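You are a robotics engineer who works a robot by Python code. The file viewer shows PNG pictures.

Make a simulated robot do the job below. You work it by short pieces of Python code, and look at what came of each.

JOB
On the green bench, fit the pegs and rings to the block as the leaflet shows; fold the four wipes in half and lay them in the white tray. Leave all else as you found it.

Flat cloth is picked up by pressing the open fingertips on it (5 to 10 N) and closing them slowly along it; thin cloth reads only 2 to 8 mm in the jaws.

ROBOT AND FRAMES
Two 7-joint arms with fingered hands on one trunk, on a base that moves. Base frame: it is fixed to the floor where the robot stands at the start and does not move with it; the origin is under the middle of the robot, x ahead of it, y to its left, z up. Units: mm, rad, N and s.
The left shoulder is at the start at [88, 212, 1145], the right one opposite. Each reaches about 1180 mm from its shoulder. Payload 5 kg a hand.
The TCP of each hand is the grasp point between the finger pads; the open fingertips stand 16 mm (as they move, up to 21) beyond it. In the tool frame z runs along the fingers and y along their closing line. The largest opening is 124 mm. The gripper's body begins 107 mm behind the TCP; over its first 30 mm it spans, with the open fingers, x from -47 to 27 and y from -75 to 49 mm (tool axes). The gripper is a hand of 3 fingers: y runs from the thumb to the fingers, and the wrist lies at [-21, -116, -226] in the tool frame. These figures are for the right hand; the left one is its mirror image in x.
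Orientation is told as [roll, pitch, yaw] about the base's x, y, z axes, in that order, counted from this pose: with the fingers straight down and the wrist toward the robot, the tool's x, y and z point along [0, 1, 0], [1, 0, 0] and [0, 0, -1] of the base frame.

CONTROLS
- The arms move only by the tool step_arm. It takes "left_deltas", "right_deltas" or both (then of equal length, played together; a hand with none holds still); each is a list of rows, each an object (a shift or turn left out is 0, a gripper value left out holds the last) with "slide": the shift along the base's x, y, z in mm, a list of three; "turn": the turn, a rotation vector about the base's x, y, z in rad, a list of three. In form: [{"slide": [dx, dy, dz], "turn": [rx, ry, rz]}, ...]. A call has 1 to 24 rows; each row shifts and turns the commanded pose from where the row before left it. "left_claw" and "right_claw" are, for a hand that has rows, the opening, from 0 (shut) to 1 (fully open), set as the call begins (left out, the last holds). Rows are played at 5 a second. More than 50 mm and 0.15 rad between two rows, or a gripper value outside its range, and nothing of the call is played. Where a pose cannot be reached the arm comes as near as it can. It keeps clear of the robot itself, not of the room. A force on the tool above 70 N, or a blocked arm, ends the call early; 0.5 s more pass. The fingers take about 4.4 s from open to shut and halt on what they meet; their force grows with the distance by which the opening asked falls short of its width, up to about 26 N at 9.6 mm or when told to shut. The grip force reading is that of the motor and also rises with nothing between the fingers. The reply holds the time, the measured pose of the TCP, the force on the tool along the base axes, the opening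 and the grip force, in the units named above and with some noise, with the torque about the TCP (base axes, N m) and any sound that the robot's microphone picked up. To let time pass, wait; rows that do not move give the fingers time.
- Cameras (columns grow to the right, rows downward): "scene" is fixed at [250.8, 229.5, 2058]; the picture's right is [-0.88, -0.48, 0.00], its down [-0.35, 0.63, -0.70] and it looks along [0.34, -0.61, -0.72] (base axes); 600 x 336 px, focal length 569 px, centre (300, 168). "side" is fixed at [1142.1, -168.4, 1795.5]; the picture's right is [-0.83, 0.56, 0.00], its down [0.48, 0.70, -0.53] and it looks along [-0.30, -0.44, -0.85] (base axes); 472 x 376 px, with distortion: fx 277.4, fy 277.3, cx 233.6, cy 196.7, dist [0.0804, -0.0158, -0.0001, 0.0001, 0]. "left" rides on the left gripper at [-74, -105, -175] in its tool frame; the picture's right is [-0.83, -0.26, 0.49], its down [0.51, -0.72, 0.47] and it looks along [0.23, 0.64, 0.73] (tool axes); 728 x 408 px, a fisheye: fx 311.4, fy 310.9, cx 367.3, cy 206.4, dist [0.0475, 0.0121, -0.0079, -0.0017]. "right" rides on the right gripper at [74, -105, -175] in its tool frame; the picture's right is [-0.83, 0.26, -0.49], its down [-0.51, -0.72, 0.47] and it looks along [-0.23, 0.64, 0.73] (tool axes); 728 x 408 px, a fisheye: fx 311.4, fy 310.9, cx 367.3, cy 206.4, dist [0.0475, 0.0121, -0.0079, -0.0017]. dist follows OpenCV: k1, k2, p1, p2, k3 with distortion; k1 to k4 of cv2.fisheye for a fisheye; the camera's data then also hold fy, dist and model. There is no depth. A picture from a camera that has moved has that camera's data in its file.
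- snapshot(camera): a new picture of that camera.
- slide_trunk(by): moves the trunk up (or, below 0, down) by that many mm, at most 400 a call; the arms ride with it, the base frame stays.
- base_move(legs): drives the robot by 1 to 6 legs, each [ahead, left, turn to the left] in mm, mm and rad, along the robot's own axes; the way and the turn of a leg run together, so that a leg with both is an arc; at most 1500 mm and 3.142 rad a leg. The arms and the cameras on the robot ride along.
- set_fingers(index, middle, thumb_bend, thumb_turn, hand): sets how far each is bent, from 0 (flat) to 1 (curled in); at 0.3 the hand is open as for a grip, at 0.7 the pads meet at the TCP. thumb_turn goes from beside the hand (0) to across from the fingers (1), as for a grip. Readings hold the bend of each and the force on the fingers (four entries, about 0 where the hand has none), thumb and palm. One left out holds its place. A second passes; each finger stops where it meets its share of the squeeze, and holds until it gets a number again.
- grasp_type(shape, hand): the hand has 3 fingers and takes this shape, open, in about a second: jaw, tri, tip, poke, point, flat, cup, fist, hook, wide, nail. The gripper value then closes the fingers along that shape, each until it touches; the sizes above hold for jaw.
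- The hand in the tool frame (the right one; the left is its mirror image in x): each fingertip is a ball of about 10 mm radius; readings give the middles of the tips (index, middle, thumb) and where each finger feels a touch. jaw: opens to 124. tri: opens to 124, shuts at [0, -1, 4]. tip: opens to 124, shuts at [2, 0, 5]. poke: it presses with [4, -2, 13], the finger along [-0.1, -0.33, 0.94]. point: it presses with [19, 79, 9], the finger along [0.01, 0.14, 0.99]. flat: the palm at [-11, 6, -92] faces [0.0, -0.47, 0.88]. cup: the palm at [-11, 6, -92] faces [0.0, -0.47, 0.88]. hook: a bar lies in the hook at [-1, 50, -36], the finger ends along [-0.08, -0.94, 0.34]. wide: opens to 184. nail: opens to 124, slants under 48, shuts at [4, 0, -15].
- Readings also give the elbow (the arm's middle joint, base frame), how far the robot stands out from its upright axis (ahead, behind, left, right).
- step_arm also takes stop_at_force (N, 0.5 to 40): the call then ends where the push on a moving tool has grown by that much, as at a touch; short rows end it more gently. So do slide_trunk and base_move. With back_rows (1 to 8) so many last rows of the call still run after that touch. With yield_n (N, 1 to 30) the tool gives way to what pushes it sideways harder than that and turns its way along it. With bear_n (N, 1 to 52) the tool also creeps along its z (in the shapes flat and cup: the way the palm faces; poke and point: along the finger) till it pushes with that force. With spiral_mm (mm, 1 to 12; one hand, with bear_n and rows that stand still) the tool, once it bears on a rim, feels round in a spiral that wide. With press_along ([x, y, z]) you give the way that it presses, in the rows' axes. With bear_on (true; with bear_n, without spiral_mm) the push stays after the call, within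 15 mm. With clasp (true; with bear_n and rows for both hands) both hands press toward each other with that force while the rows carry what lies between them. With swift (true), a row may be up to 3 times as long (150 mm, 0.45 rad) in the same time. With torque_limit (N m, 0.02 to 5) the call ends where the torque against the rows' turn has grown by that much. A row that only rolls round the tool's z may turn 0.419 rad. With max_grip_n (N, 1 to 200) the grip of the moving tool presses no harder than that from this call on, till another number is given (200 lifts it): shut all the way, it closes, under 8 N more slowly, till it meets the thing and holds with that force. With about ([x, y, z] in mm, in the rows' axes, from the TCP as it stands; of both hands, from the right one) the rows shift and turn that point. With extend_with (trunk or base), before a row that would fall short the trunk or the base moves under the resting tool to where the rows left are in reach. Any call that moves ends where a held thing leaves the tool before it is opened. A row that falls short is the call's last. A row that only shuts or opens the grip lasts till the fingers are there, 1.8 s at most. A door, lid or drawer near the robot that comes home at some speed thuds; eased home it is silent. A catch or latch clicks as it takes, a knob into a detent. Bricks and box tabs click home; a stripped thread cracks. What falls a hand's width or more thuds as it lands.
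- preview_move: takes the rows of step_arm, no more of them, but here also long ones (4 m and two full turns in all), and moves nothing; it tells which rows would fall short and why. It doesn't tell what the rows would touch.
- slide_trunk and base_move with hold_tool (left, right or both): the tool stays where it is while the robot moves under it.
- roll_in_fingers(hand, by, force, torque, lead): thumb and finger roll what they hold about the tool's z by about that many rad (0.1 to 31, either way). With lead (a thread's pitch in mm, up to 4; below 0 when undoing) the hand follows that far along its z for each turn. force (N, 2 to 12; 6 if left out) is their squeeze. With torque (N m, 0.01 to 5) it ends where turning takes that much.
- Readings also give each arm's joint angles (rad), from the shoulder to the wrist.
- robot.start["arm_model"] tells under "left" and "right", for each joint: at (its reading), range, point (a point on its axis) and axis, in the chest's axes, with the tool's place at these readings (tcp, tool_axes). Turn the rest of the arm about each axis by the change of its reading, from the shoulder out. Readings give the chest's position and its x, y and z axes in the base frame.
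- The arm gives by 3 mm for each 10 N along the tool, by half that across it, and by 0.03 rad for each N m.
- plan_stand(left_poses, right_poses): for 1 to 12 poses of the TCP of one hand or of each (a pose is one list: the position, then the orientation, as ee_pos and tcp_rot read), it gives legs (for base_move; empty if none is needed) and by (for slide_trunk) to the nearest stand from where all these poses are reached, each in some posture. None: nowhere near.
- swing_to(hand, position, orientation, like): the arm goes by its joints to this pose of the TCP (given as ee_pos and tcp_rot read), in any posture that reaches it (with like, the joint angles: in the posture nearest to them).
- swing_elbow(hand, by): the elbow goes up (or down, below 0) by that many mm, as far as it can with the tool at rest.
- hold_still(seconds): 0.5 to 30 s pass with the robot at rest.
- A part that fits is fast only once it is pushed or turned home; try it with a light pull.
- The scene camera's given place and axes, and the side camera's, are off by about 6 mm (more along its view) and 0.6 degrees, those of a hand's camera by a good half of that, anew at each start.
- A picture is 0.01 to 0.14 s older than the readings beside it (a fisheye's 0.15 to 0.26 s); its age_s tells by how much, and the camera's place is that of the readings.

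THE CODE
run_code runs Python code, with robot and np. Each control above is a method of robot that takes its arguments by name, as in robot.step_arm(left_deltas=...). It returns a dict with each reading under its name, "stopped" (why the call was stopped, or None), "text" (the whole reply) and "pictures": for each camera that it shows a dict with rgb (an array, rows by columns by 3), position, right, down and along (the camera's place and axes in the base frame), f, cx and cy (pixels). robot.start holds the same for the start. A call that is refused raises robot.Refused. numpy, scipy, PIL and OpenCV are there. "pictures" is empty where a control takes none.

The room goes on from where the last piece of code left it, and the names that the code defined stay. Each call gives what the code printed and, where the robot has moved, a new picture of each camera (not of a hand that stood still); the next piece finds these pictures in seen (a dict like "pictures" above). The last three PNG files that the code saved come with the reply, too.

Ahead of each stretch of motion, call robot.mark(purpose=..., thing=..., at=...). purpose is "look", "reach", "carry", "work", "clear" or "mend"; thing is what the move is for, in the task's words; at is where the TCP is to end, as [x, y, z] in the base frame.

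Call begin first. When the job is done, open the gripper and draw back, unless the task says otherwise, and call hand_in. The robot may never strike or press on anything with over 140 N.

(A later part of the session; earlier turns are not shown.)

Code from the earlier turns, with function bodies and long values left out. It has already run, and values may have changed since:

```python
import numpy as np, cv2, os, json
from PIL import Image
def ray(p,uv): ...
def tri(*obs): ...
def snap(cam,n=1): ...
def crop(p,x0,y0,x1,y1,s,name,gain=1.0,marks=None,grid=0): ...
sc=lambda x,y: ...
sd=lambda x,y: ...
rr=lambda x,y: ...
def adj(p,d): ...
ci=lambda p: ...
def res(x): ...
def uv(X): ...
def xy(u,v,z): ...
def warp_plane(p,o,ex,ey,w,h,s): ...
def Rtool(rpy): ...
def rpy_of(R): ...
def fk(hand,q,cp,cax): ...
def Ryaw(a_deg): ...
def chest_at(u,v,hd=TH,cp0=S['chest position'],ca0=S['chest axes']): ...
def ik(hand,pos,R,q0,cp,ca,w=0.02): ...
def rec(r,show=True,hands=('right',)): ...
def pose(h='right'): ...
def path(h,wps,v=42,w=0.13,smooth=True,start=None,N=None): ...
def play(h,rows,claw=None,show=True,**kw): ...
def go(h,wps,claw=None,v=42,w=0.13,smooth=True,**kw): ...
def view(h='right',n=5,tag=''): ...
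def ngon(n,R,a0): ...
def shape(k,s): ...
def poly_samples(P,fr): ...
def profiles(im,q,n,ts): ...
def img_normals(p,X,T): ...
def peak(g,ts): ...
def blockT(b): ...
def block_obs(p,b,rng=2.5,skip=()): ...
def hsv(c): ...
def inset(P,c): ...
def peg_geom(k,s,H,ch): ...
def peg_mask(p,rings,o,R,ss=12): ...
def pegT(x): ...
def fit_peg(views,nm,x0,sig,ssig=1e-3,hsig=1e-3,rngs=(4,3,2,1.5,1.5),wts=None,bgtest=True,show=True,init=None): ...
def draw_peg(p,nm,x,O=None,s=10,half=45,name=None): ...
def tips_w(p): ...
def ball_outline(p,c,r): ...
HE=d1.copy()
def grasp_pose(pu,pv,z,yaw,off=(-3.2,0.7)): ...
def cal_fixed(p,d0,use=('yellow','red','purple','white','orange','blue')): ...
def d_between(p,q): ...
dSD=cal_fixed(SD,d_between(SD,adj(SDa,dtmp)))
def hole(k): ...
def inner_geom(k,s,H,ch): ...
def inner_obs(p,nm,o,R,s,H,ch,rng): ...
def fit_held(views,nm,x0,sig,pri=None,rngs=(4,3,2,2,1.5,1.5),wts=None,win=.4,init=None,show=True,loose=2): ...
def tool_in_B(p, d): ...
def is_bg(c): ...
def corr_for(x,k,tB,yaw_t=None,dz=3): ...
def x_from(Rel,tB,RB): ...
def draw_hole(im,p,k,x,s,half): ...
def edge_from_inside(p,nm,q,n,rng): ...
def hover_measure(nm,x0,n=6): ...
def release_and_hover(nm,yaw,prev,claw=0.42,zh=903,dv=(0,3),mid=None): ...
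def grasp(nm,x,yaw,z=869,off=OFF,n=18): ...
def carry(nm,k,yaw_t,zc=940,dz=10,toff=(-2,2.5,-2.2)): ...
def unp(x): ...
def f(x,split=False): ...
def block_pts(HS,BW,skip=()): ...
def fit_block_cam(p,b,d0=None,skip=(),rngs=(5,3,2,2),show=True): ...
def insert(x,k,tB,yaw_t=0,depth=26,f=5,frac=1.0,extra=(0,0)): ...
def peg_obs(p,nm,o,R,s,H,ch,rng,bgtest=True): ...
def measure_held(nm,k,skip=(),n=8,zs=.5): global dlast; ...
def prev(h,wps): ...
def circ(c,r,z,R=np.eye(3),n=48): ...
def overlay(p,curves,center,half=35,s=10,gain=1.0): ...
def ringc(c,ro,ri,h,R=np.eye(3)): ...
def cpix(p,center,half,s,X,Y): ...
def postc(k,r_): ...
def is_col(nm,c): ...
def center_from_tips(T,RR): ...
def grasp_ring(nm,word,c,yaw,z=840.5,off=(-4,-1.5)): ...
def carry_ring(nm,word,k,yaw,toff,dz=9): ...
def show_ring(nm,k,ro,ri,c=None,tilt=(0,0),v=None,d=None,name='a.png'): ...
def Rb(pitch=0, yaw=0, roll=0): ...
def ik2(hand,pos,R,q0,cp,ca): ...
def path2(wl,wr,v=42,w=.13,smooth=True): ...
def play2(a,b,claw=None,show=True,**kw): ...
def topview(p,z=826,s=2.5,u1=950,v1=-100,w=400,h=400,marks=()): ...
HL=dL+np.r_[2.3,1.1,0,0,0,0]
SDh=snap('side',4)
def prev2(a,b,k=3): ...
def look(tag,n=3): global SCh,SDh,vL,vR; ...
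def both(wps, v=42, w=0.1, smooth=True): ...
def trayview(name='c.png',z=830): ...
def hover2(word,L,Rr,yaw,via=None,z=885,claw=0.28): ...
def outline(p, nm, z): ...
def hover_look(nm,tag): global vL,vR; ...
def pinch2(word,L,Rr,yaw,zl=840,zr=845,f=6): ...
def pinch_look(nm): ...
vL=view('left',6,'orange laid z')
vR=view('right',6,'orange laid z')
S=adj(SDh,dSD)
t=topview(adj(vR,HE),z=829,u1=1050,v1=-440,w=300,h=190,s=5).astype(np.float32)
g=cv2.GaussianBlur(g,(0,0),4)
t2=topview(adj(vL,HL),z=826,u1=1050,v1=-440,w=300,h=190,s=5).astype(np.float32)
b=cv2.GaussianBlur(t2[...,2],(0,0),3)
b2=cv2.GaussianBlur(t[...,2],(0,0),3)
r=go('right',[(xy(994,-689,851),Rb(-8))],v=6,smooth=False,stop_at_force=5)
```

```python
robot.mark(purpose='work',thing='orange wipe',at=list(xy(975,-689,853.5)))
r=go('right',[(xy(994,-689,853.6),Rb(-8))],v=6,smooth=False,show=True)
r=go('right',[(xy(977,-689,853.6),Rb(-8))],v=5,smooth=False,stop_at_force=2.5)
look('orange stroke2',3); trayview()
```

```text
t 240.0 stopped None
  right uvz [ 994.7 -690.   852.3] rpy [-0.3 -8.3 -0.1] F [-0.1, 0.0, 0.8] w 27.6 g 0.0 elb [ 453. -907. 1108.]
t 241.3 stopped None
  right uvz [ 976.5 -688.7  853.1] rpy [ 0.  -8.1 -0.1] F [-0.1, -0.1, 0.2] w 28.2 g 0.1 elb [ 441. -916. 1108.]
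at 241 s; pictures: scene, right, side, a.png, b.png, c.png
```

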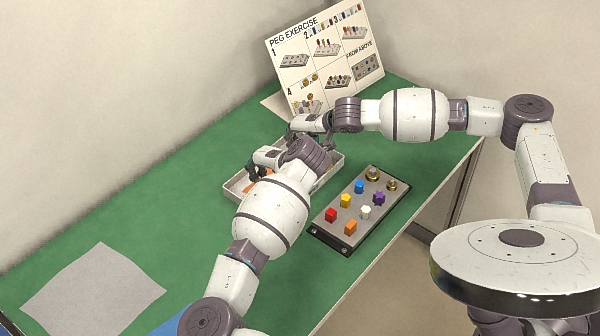

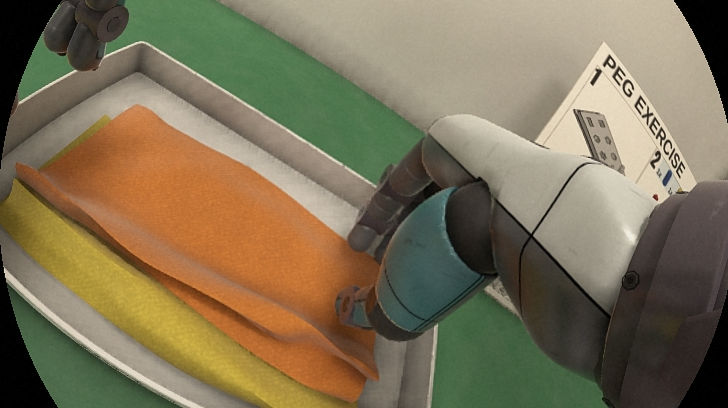

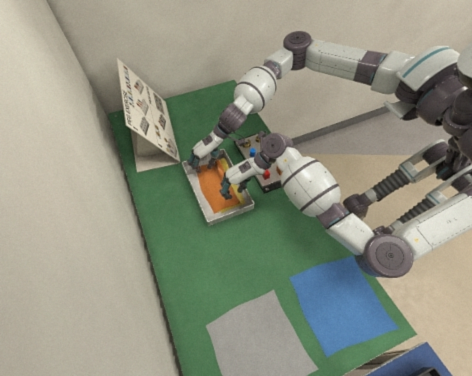

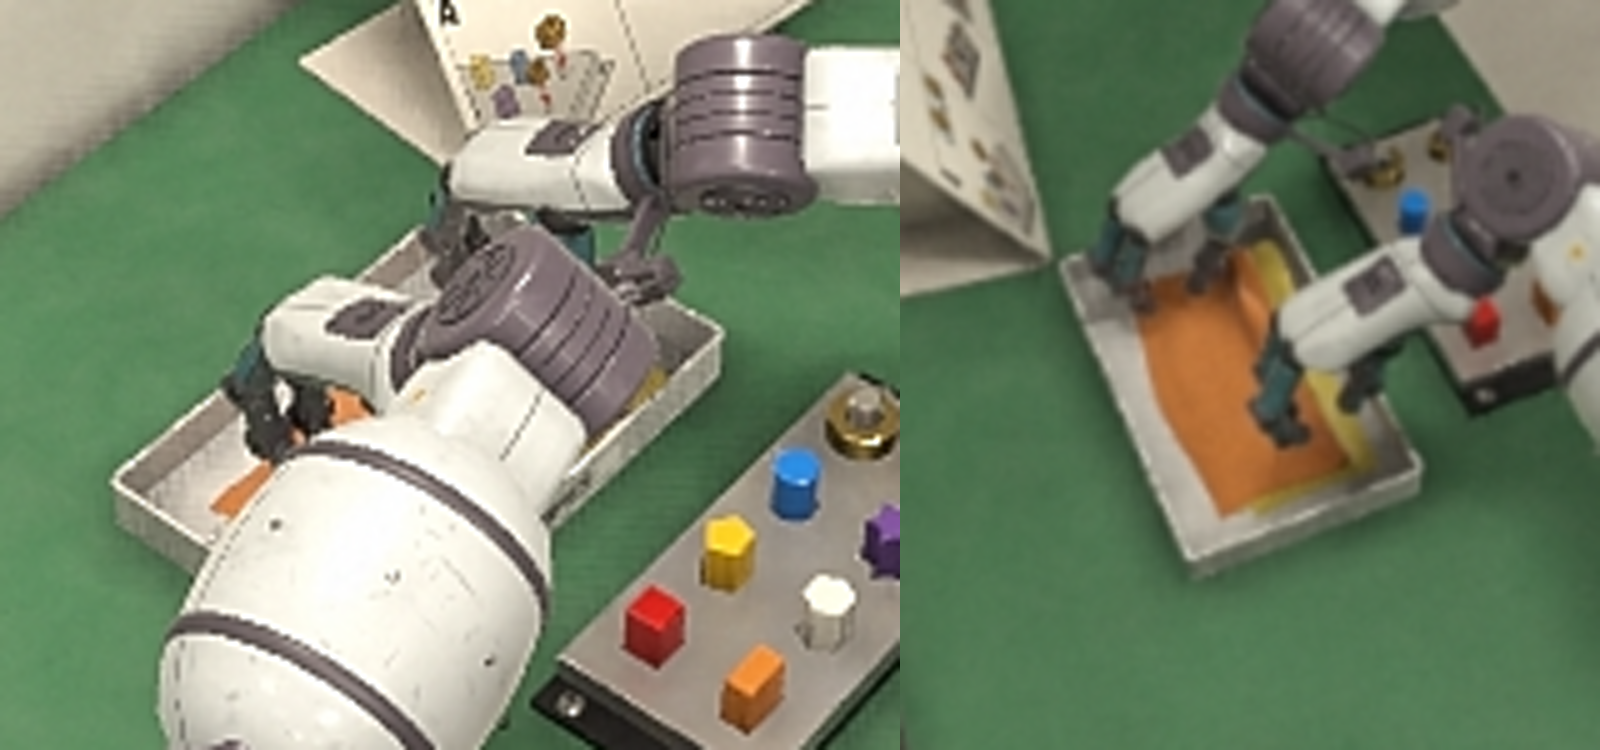

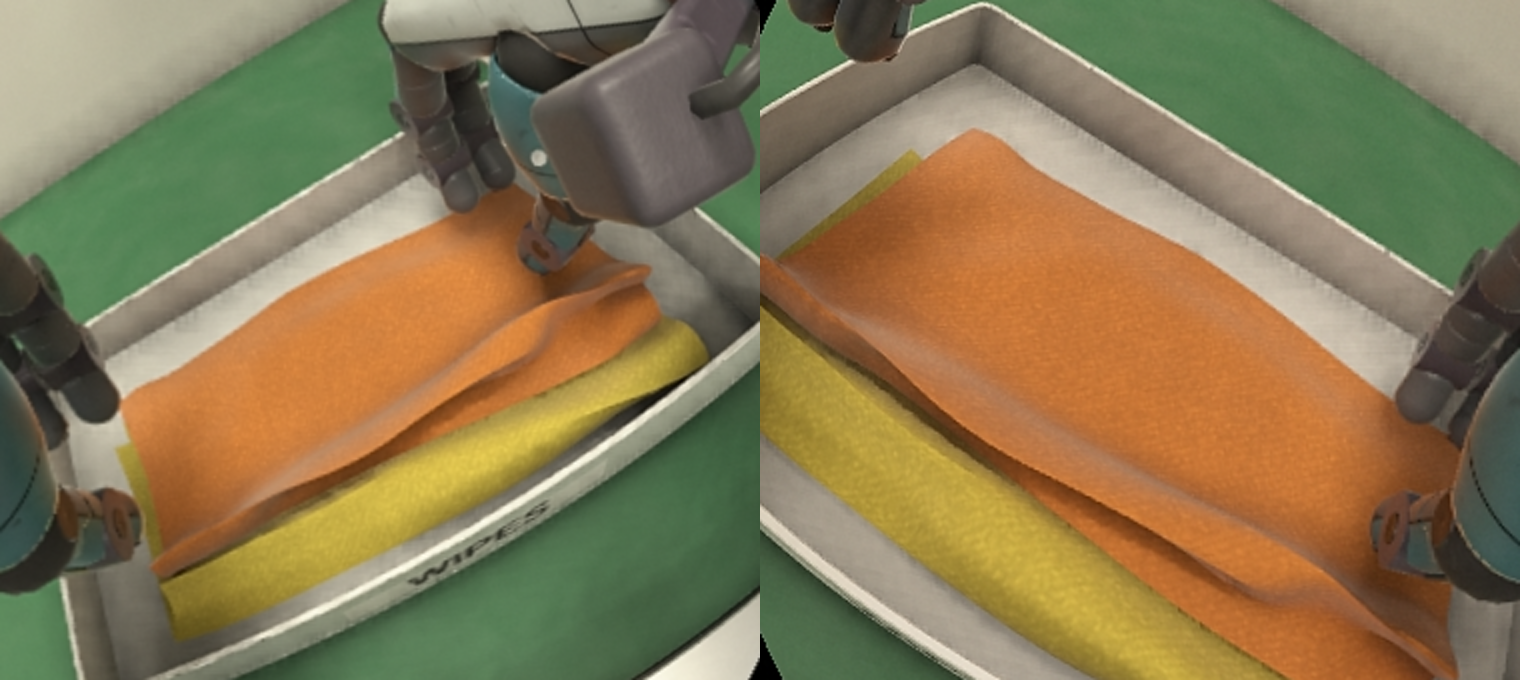

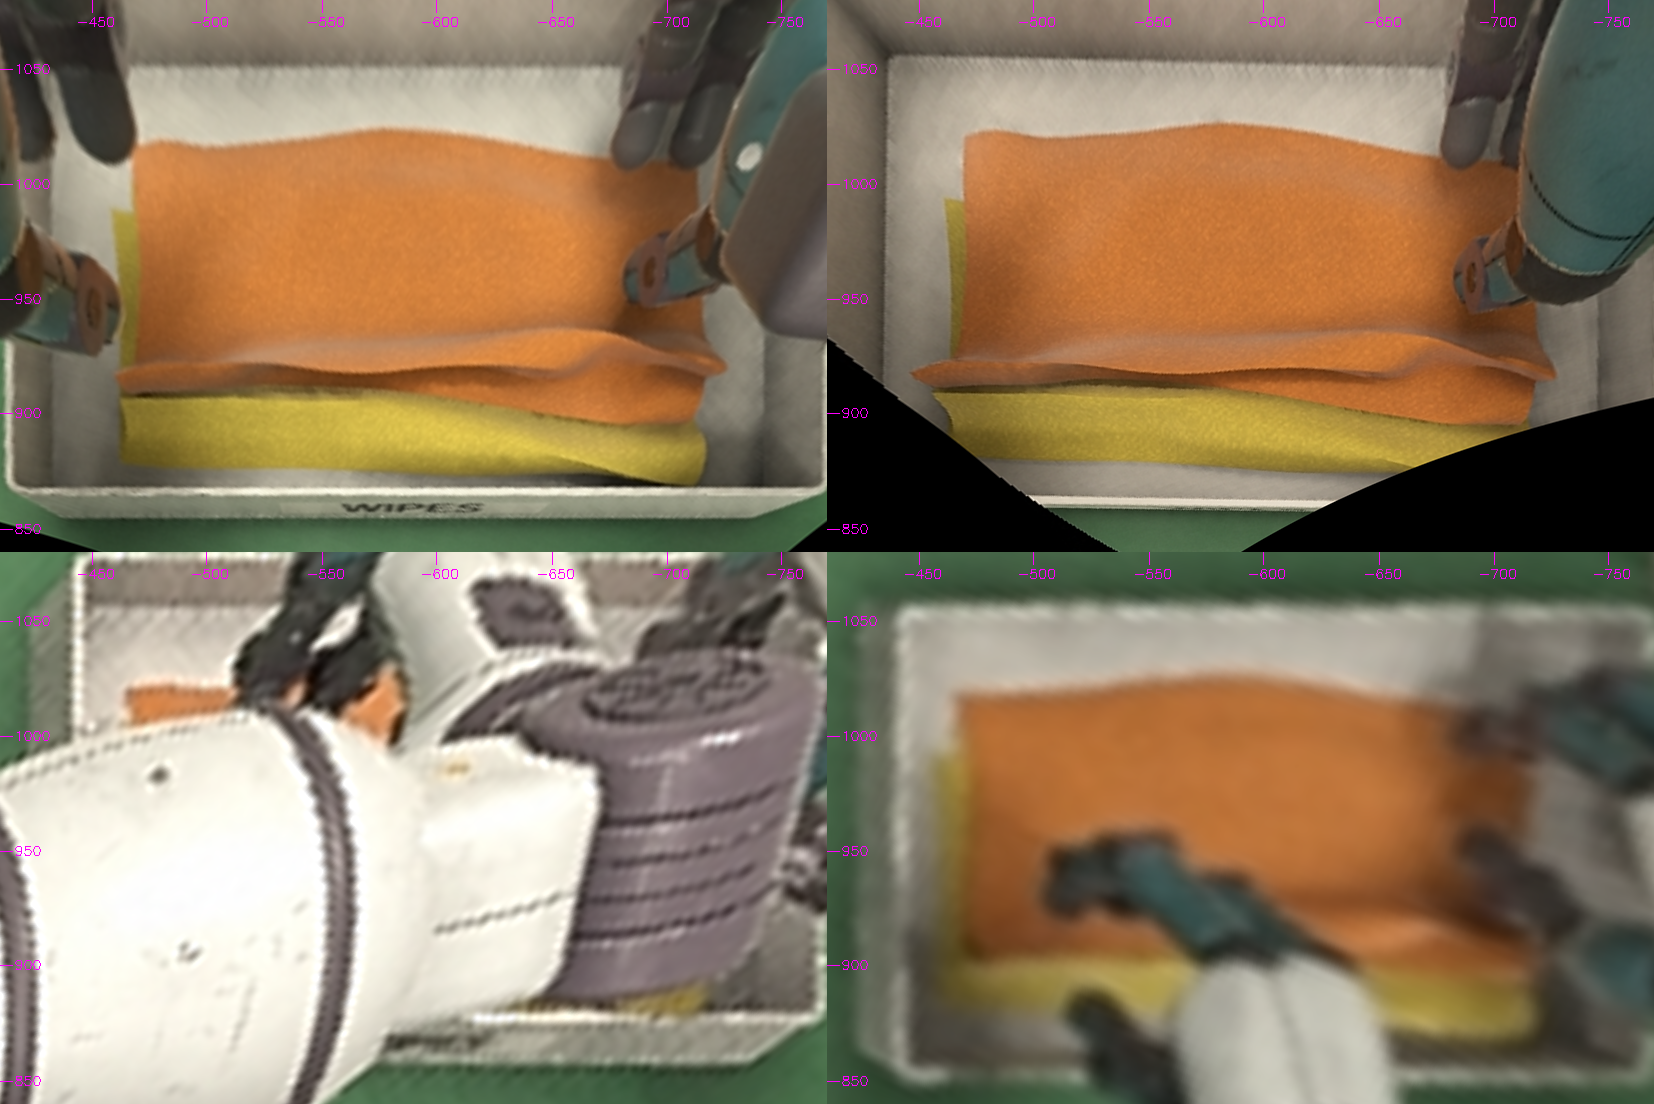

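```python
robot.mark(purpose='mend',thing='orange wipe',at=list(xy(925,-690,895)))
r=go('right',[(xy(977,-689,850.6),Rb(-8),3),(xy(996,-688.5,850.6),Rb(-8))],v=5,smooth=False,stop_at_force=6)
r=go('right',[(xy(996,-688.5,866),Rb(-8),10),(xy(980,-689,892),Rb(-6),20),(xy(935,-690,895),Rb(-4),20)])
look('orange over pleat',4); trayview()
Image.fromarray(np.hstack([crop(vL,520,110,680,270,5,None,grid=10,gain=1.2),crop(vR,240,230,400,390,5,None,grid=10,gain=1.2)])).save('b.png')
```

```text
t 242.6 stopped None
  right uvz [ 996.  -687.9  851.4] rpy [ 0.  -7.9 -0.1] F [-0.3, -0.3, 2.2] w 27.9 g 0.0 elb [ 456. -906. 1109.]
t 244.7 stopped None
  right uvz [ 936.  -690.2  894.1] rpy [ 0.4 -4.2  0.2] F [-0.1, -0.5, 0.1] w 28.2 g 0.1 elb [ 418. -929. 1129.]
at 245 s; pictures: scene, right, side, a.png, c.png, b.png
```

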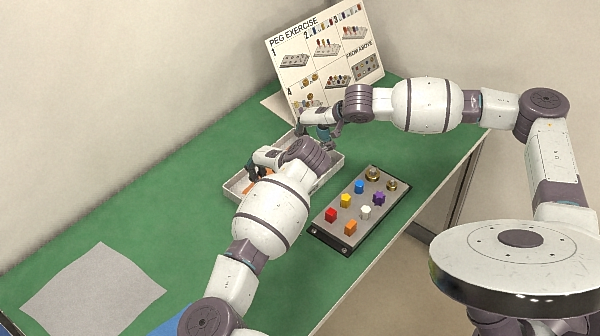

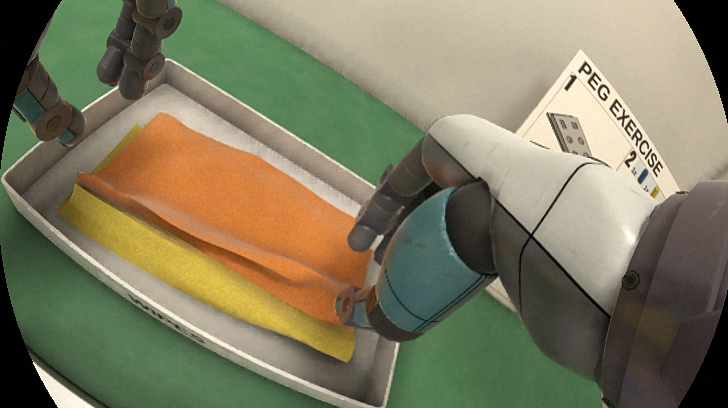

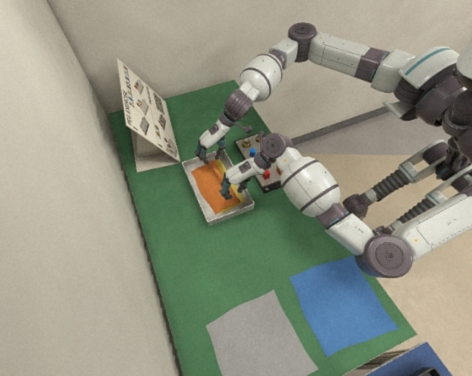

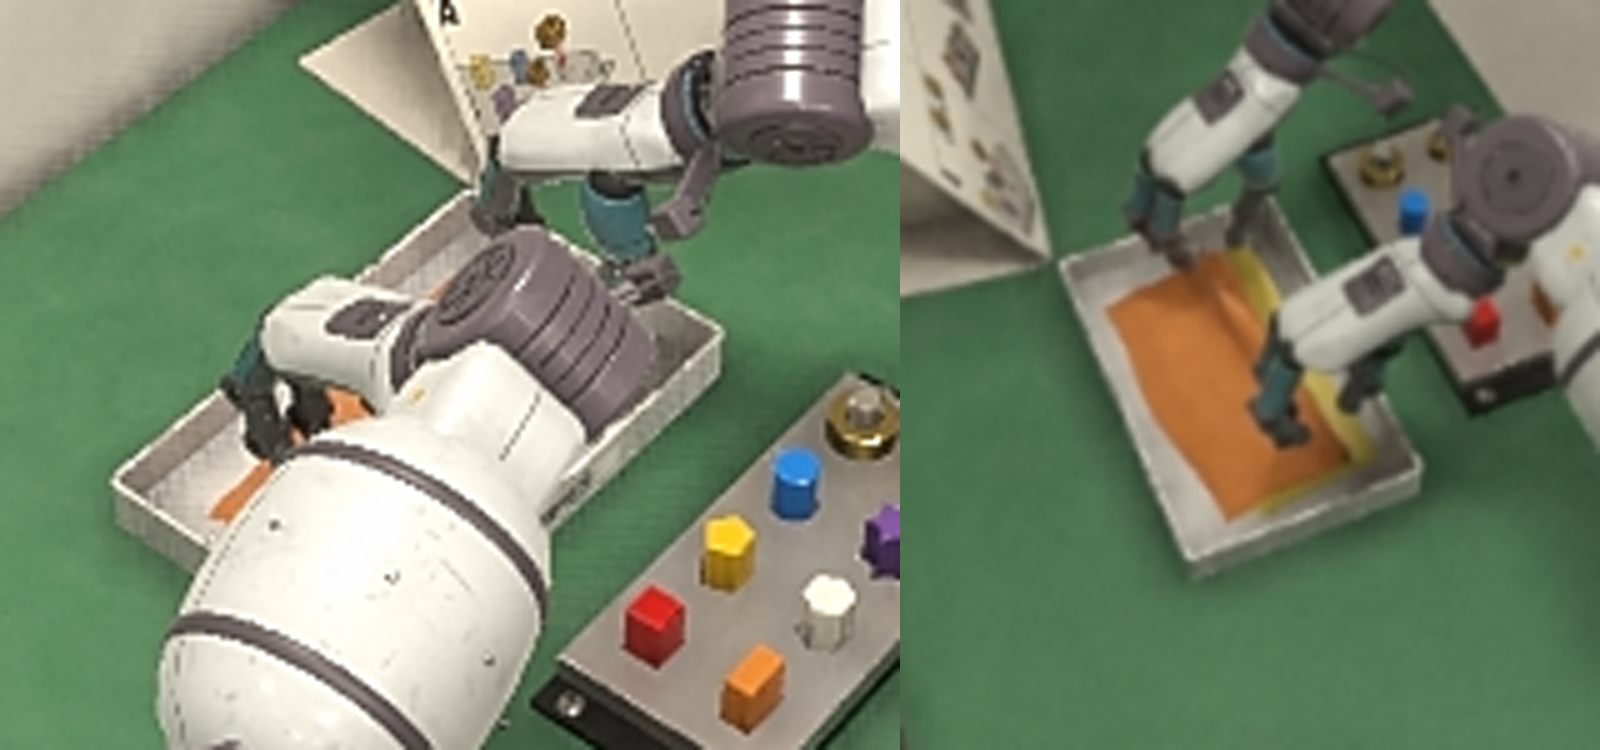

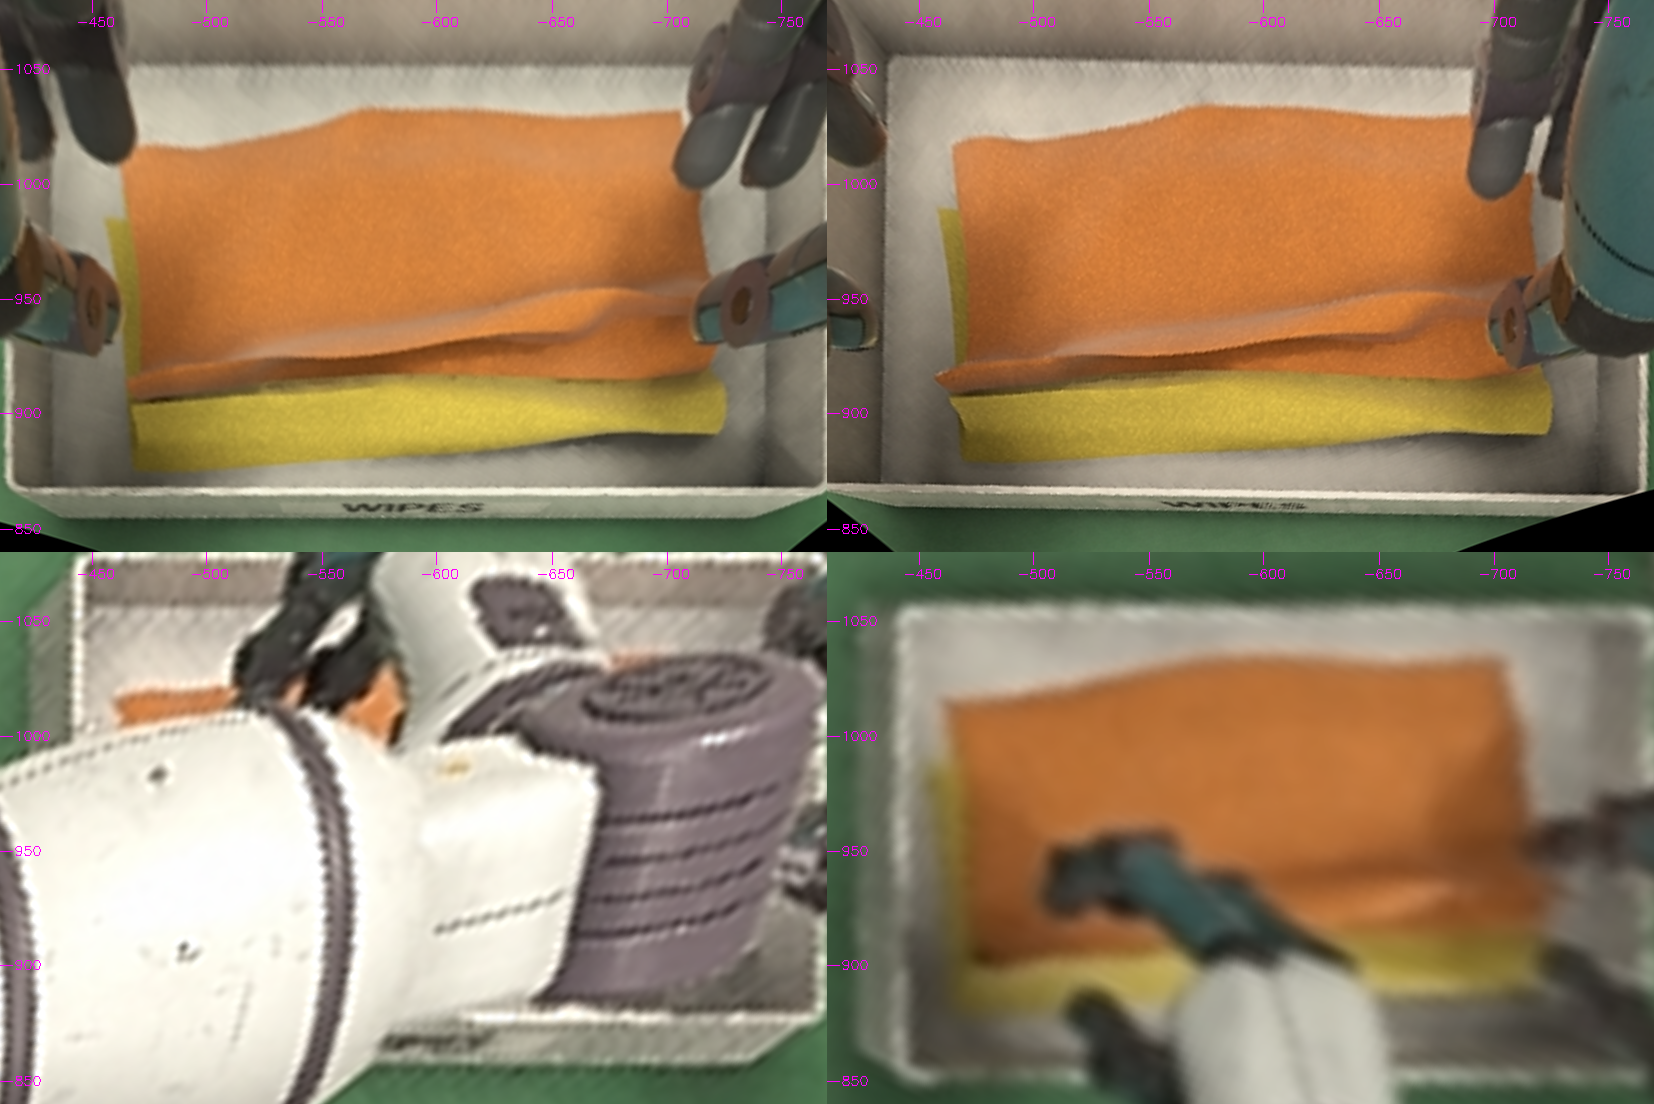

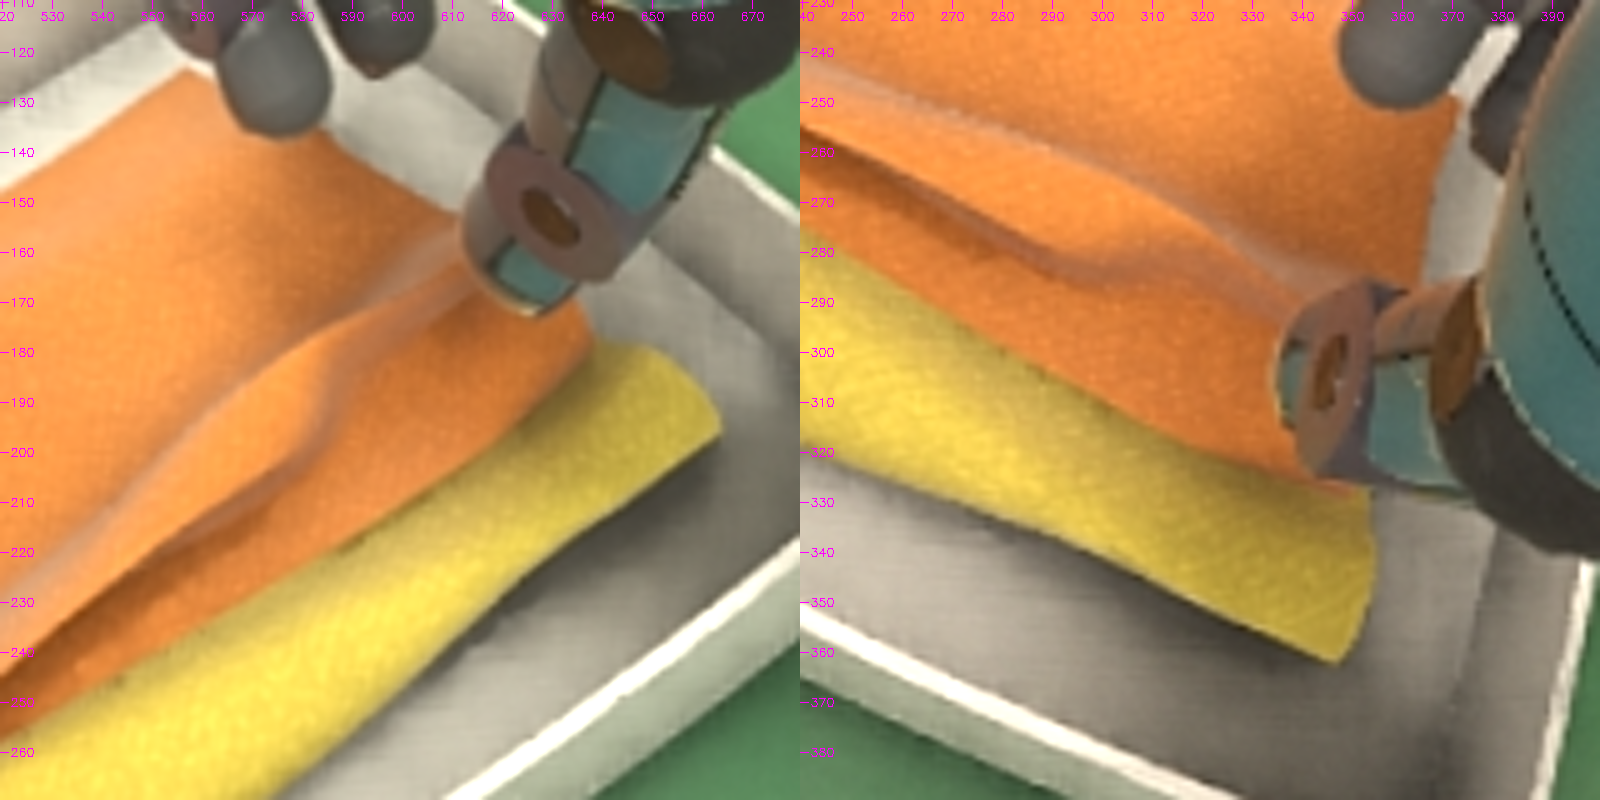

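```python
robot.mark(purpose='mend',thing='orange wipe',at=list(xy(924,-695,855.5)))
r=go('right',[(xy(934,-695,876),Rb(-12),12),(xy(935,-695,859.5),Rb(-12),7)],smooth=False,stop_at_force=3)
look('orange prepinch',3)
Image.fromarray(np.hstack([crop(vL,520,110,680,270,5,None,grid=10,gain=1.2),crop(vR,240,200,400,360,5,None,grid=10,gain=1.2)])).save('b.png')
```

```text
t 246.6 stopped None
  right uvz [ 934.4 -695.1  860.4] rpy [ -0.2 -11.9   0.2] F [-0.1, -0.1, 0.2] w 28.2 g 0.1 elb [ 396. -940. 1111.]
at 247 s; pictures: scene, right, side, a.png, b.png
```

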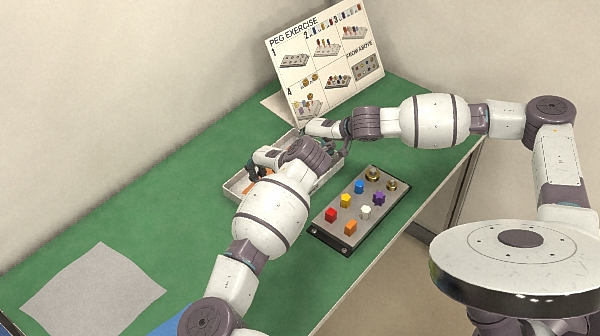

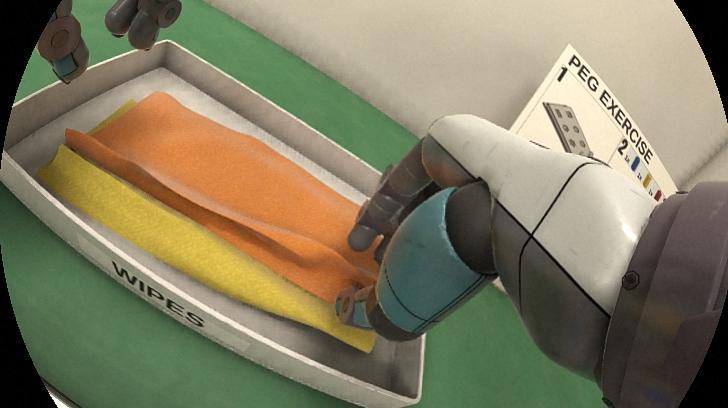

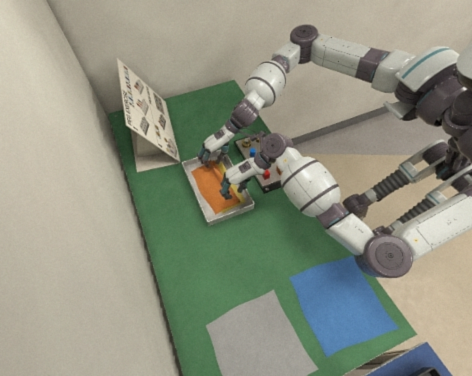

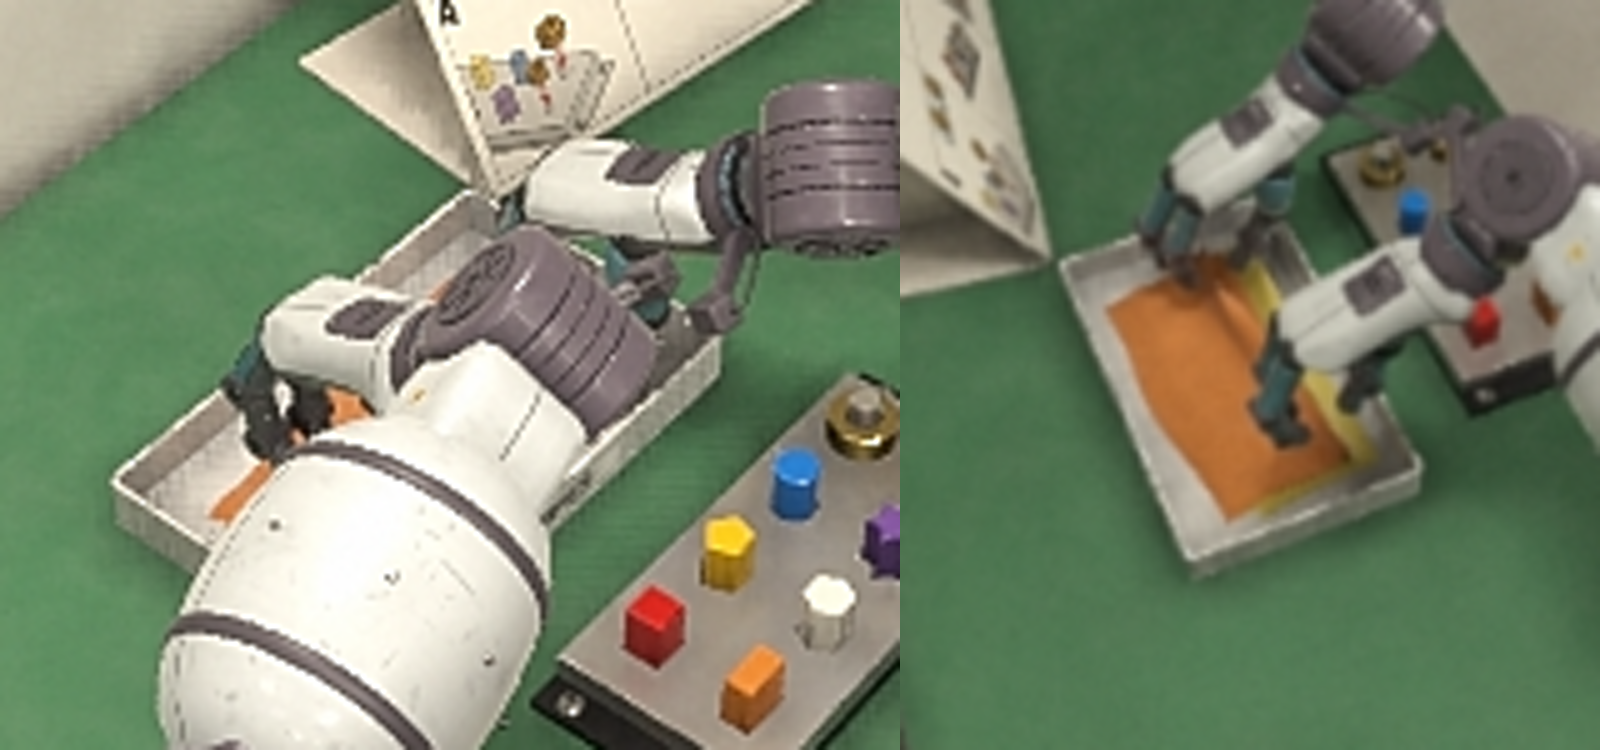

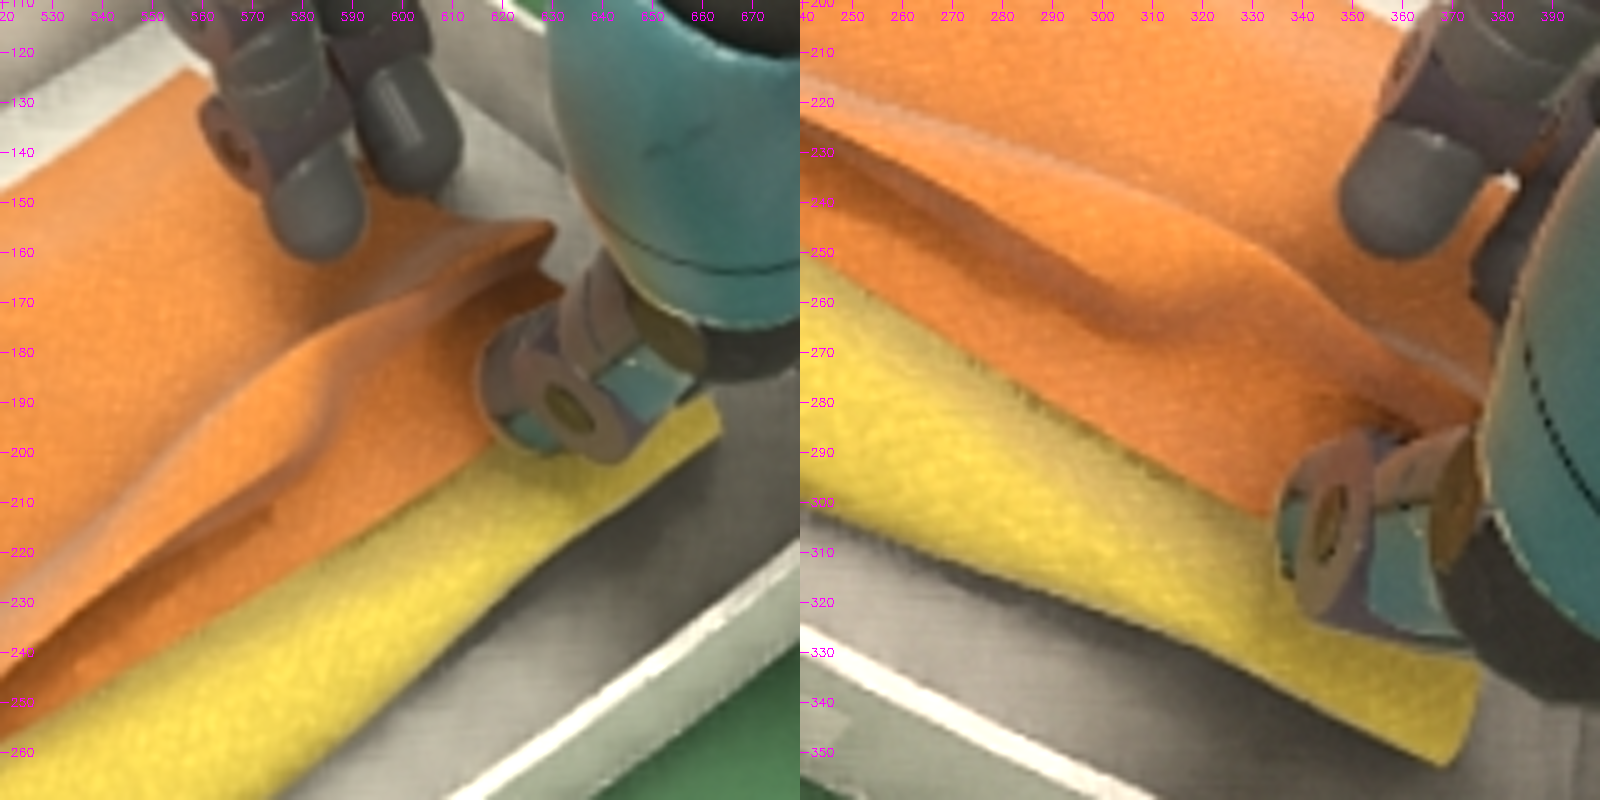

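```python
rows=path('right',[(xy(924,-695,855),Rb(-12))],smooth=False,N=5)+[{}]*3
r=play('right',rows,claw=0.0,max_grip_n=20)
print(r['right_fingertips'],r['right_finger forces'])
look('orange ridge pinch',2)
Image.fromarray(np.hstack([crop(vL,520,110,680,270,5,None,grid=10,gain=1.2),crop(vR,240,200,400,360,5,None,grid=10,gain=1.2)])).save('b.png')
```

```text
t 248.7 stopped None
  right uvz [ 924.2 -695.1  855. ] rpy [ -0.2 -12.    0.2] F [0.0, -0.1, 0.3] w 0.0 g 20.4 elb [ 388. -942. 1110.]
[[14.9, -0.2, 3.9], [-13.6, 1.2, 4.4], [-0.1, -4.0, 2.5]] [0.1, 0.1, 0.1, 0.1, 0.0, 0.0]
at 249 s; pictures: scene, right, side, a.png, b.png
```

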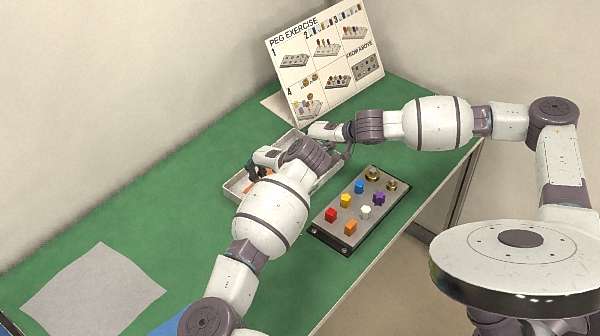

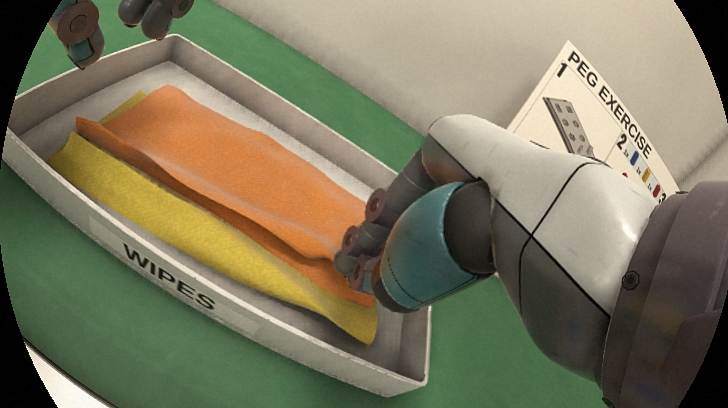

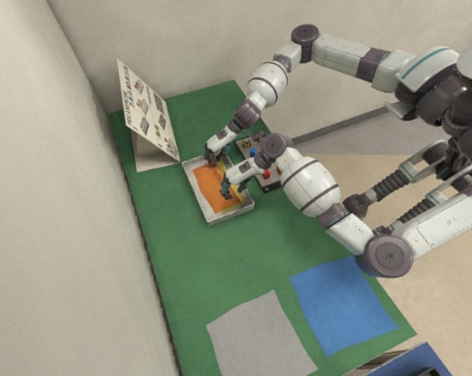

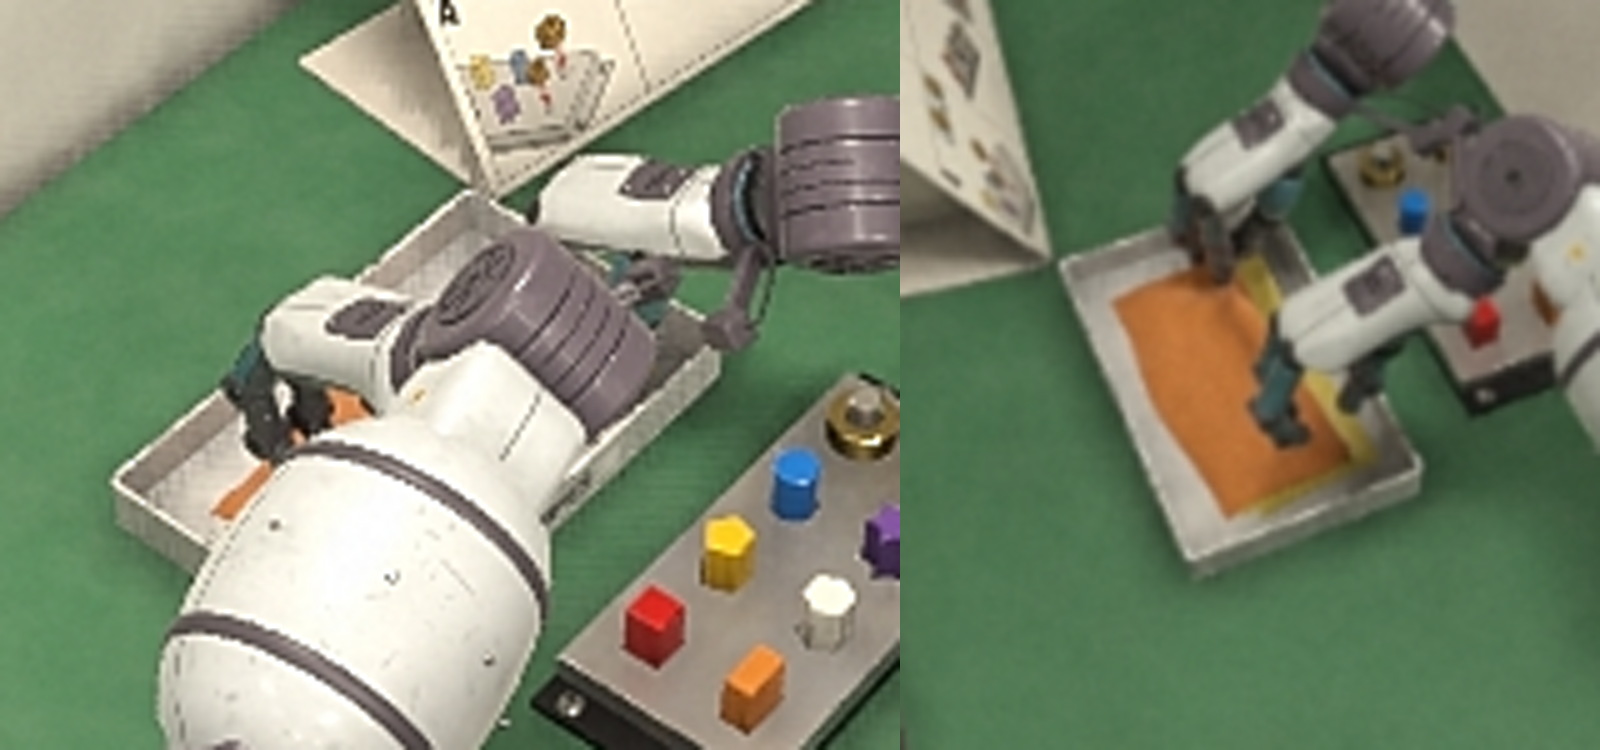

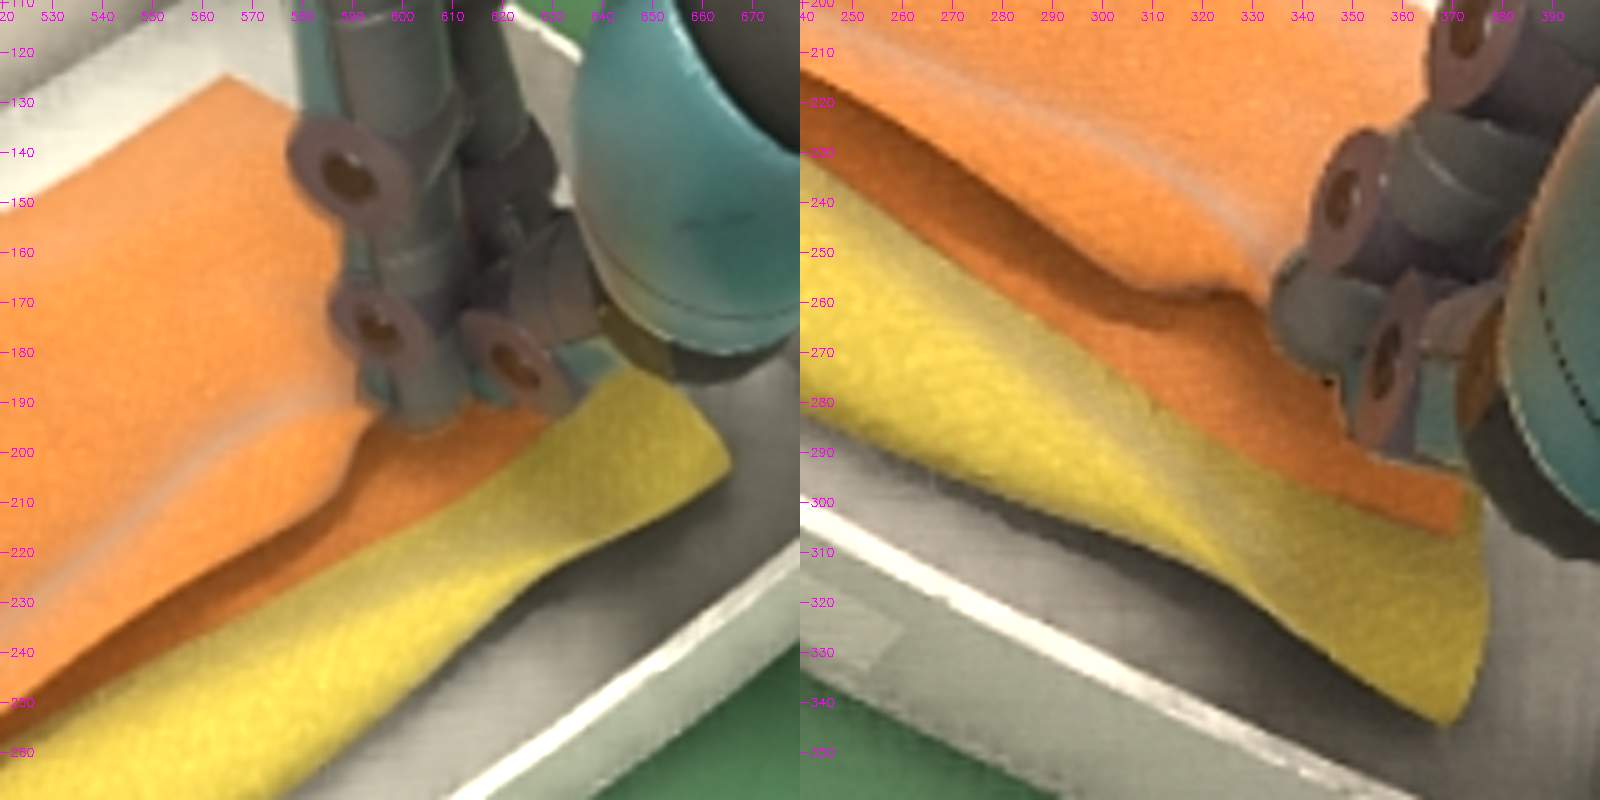

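```python
r=go('right',[(xy(927,-695,874),Rb(-12))],v=6,smooth=False)
look('orange ridge lift',3); trayview()
Image.fromarray(np.hstack([crop(vL,520,110,680,270,5,None,grid=10,gain=1.2),crop(vR,240,200,400,360,5,None,grid=10,gain=1.2)])).save('b.png')
```

```text
t 250.4 stopped None
  right uvz [ 927.4 -695.1  874.7] rpy [ -0.1 -12.   -0.3] F [0.0, 0.1, -0.2] w 0.0 g 14.7 elb [ 390. -942. 1117.]
at 251 s; pictures: scene, right, side, a.png, c.png, b.png
```

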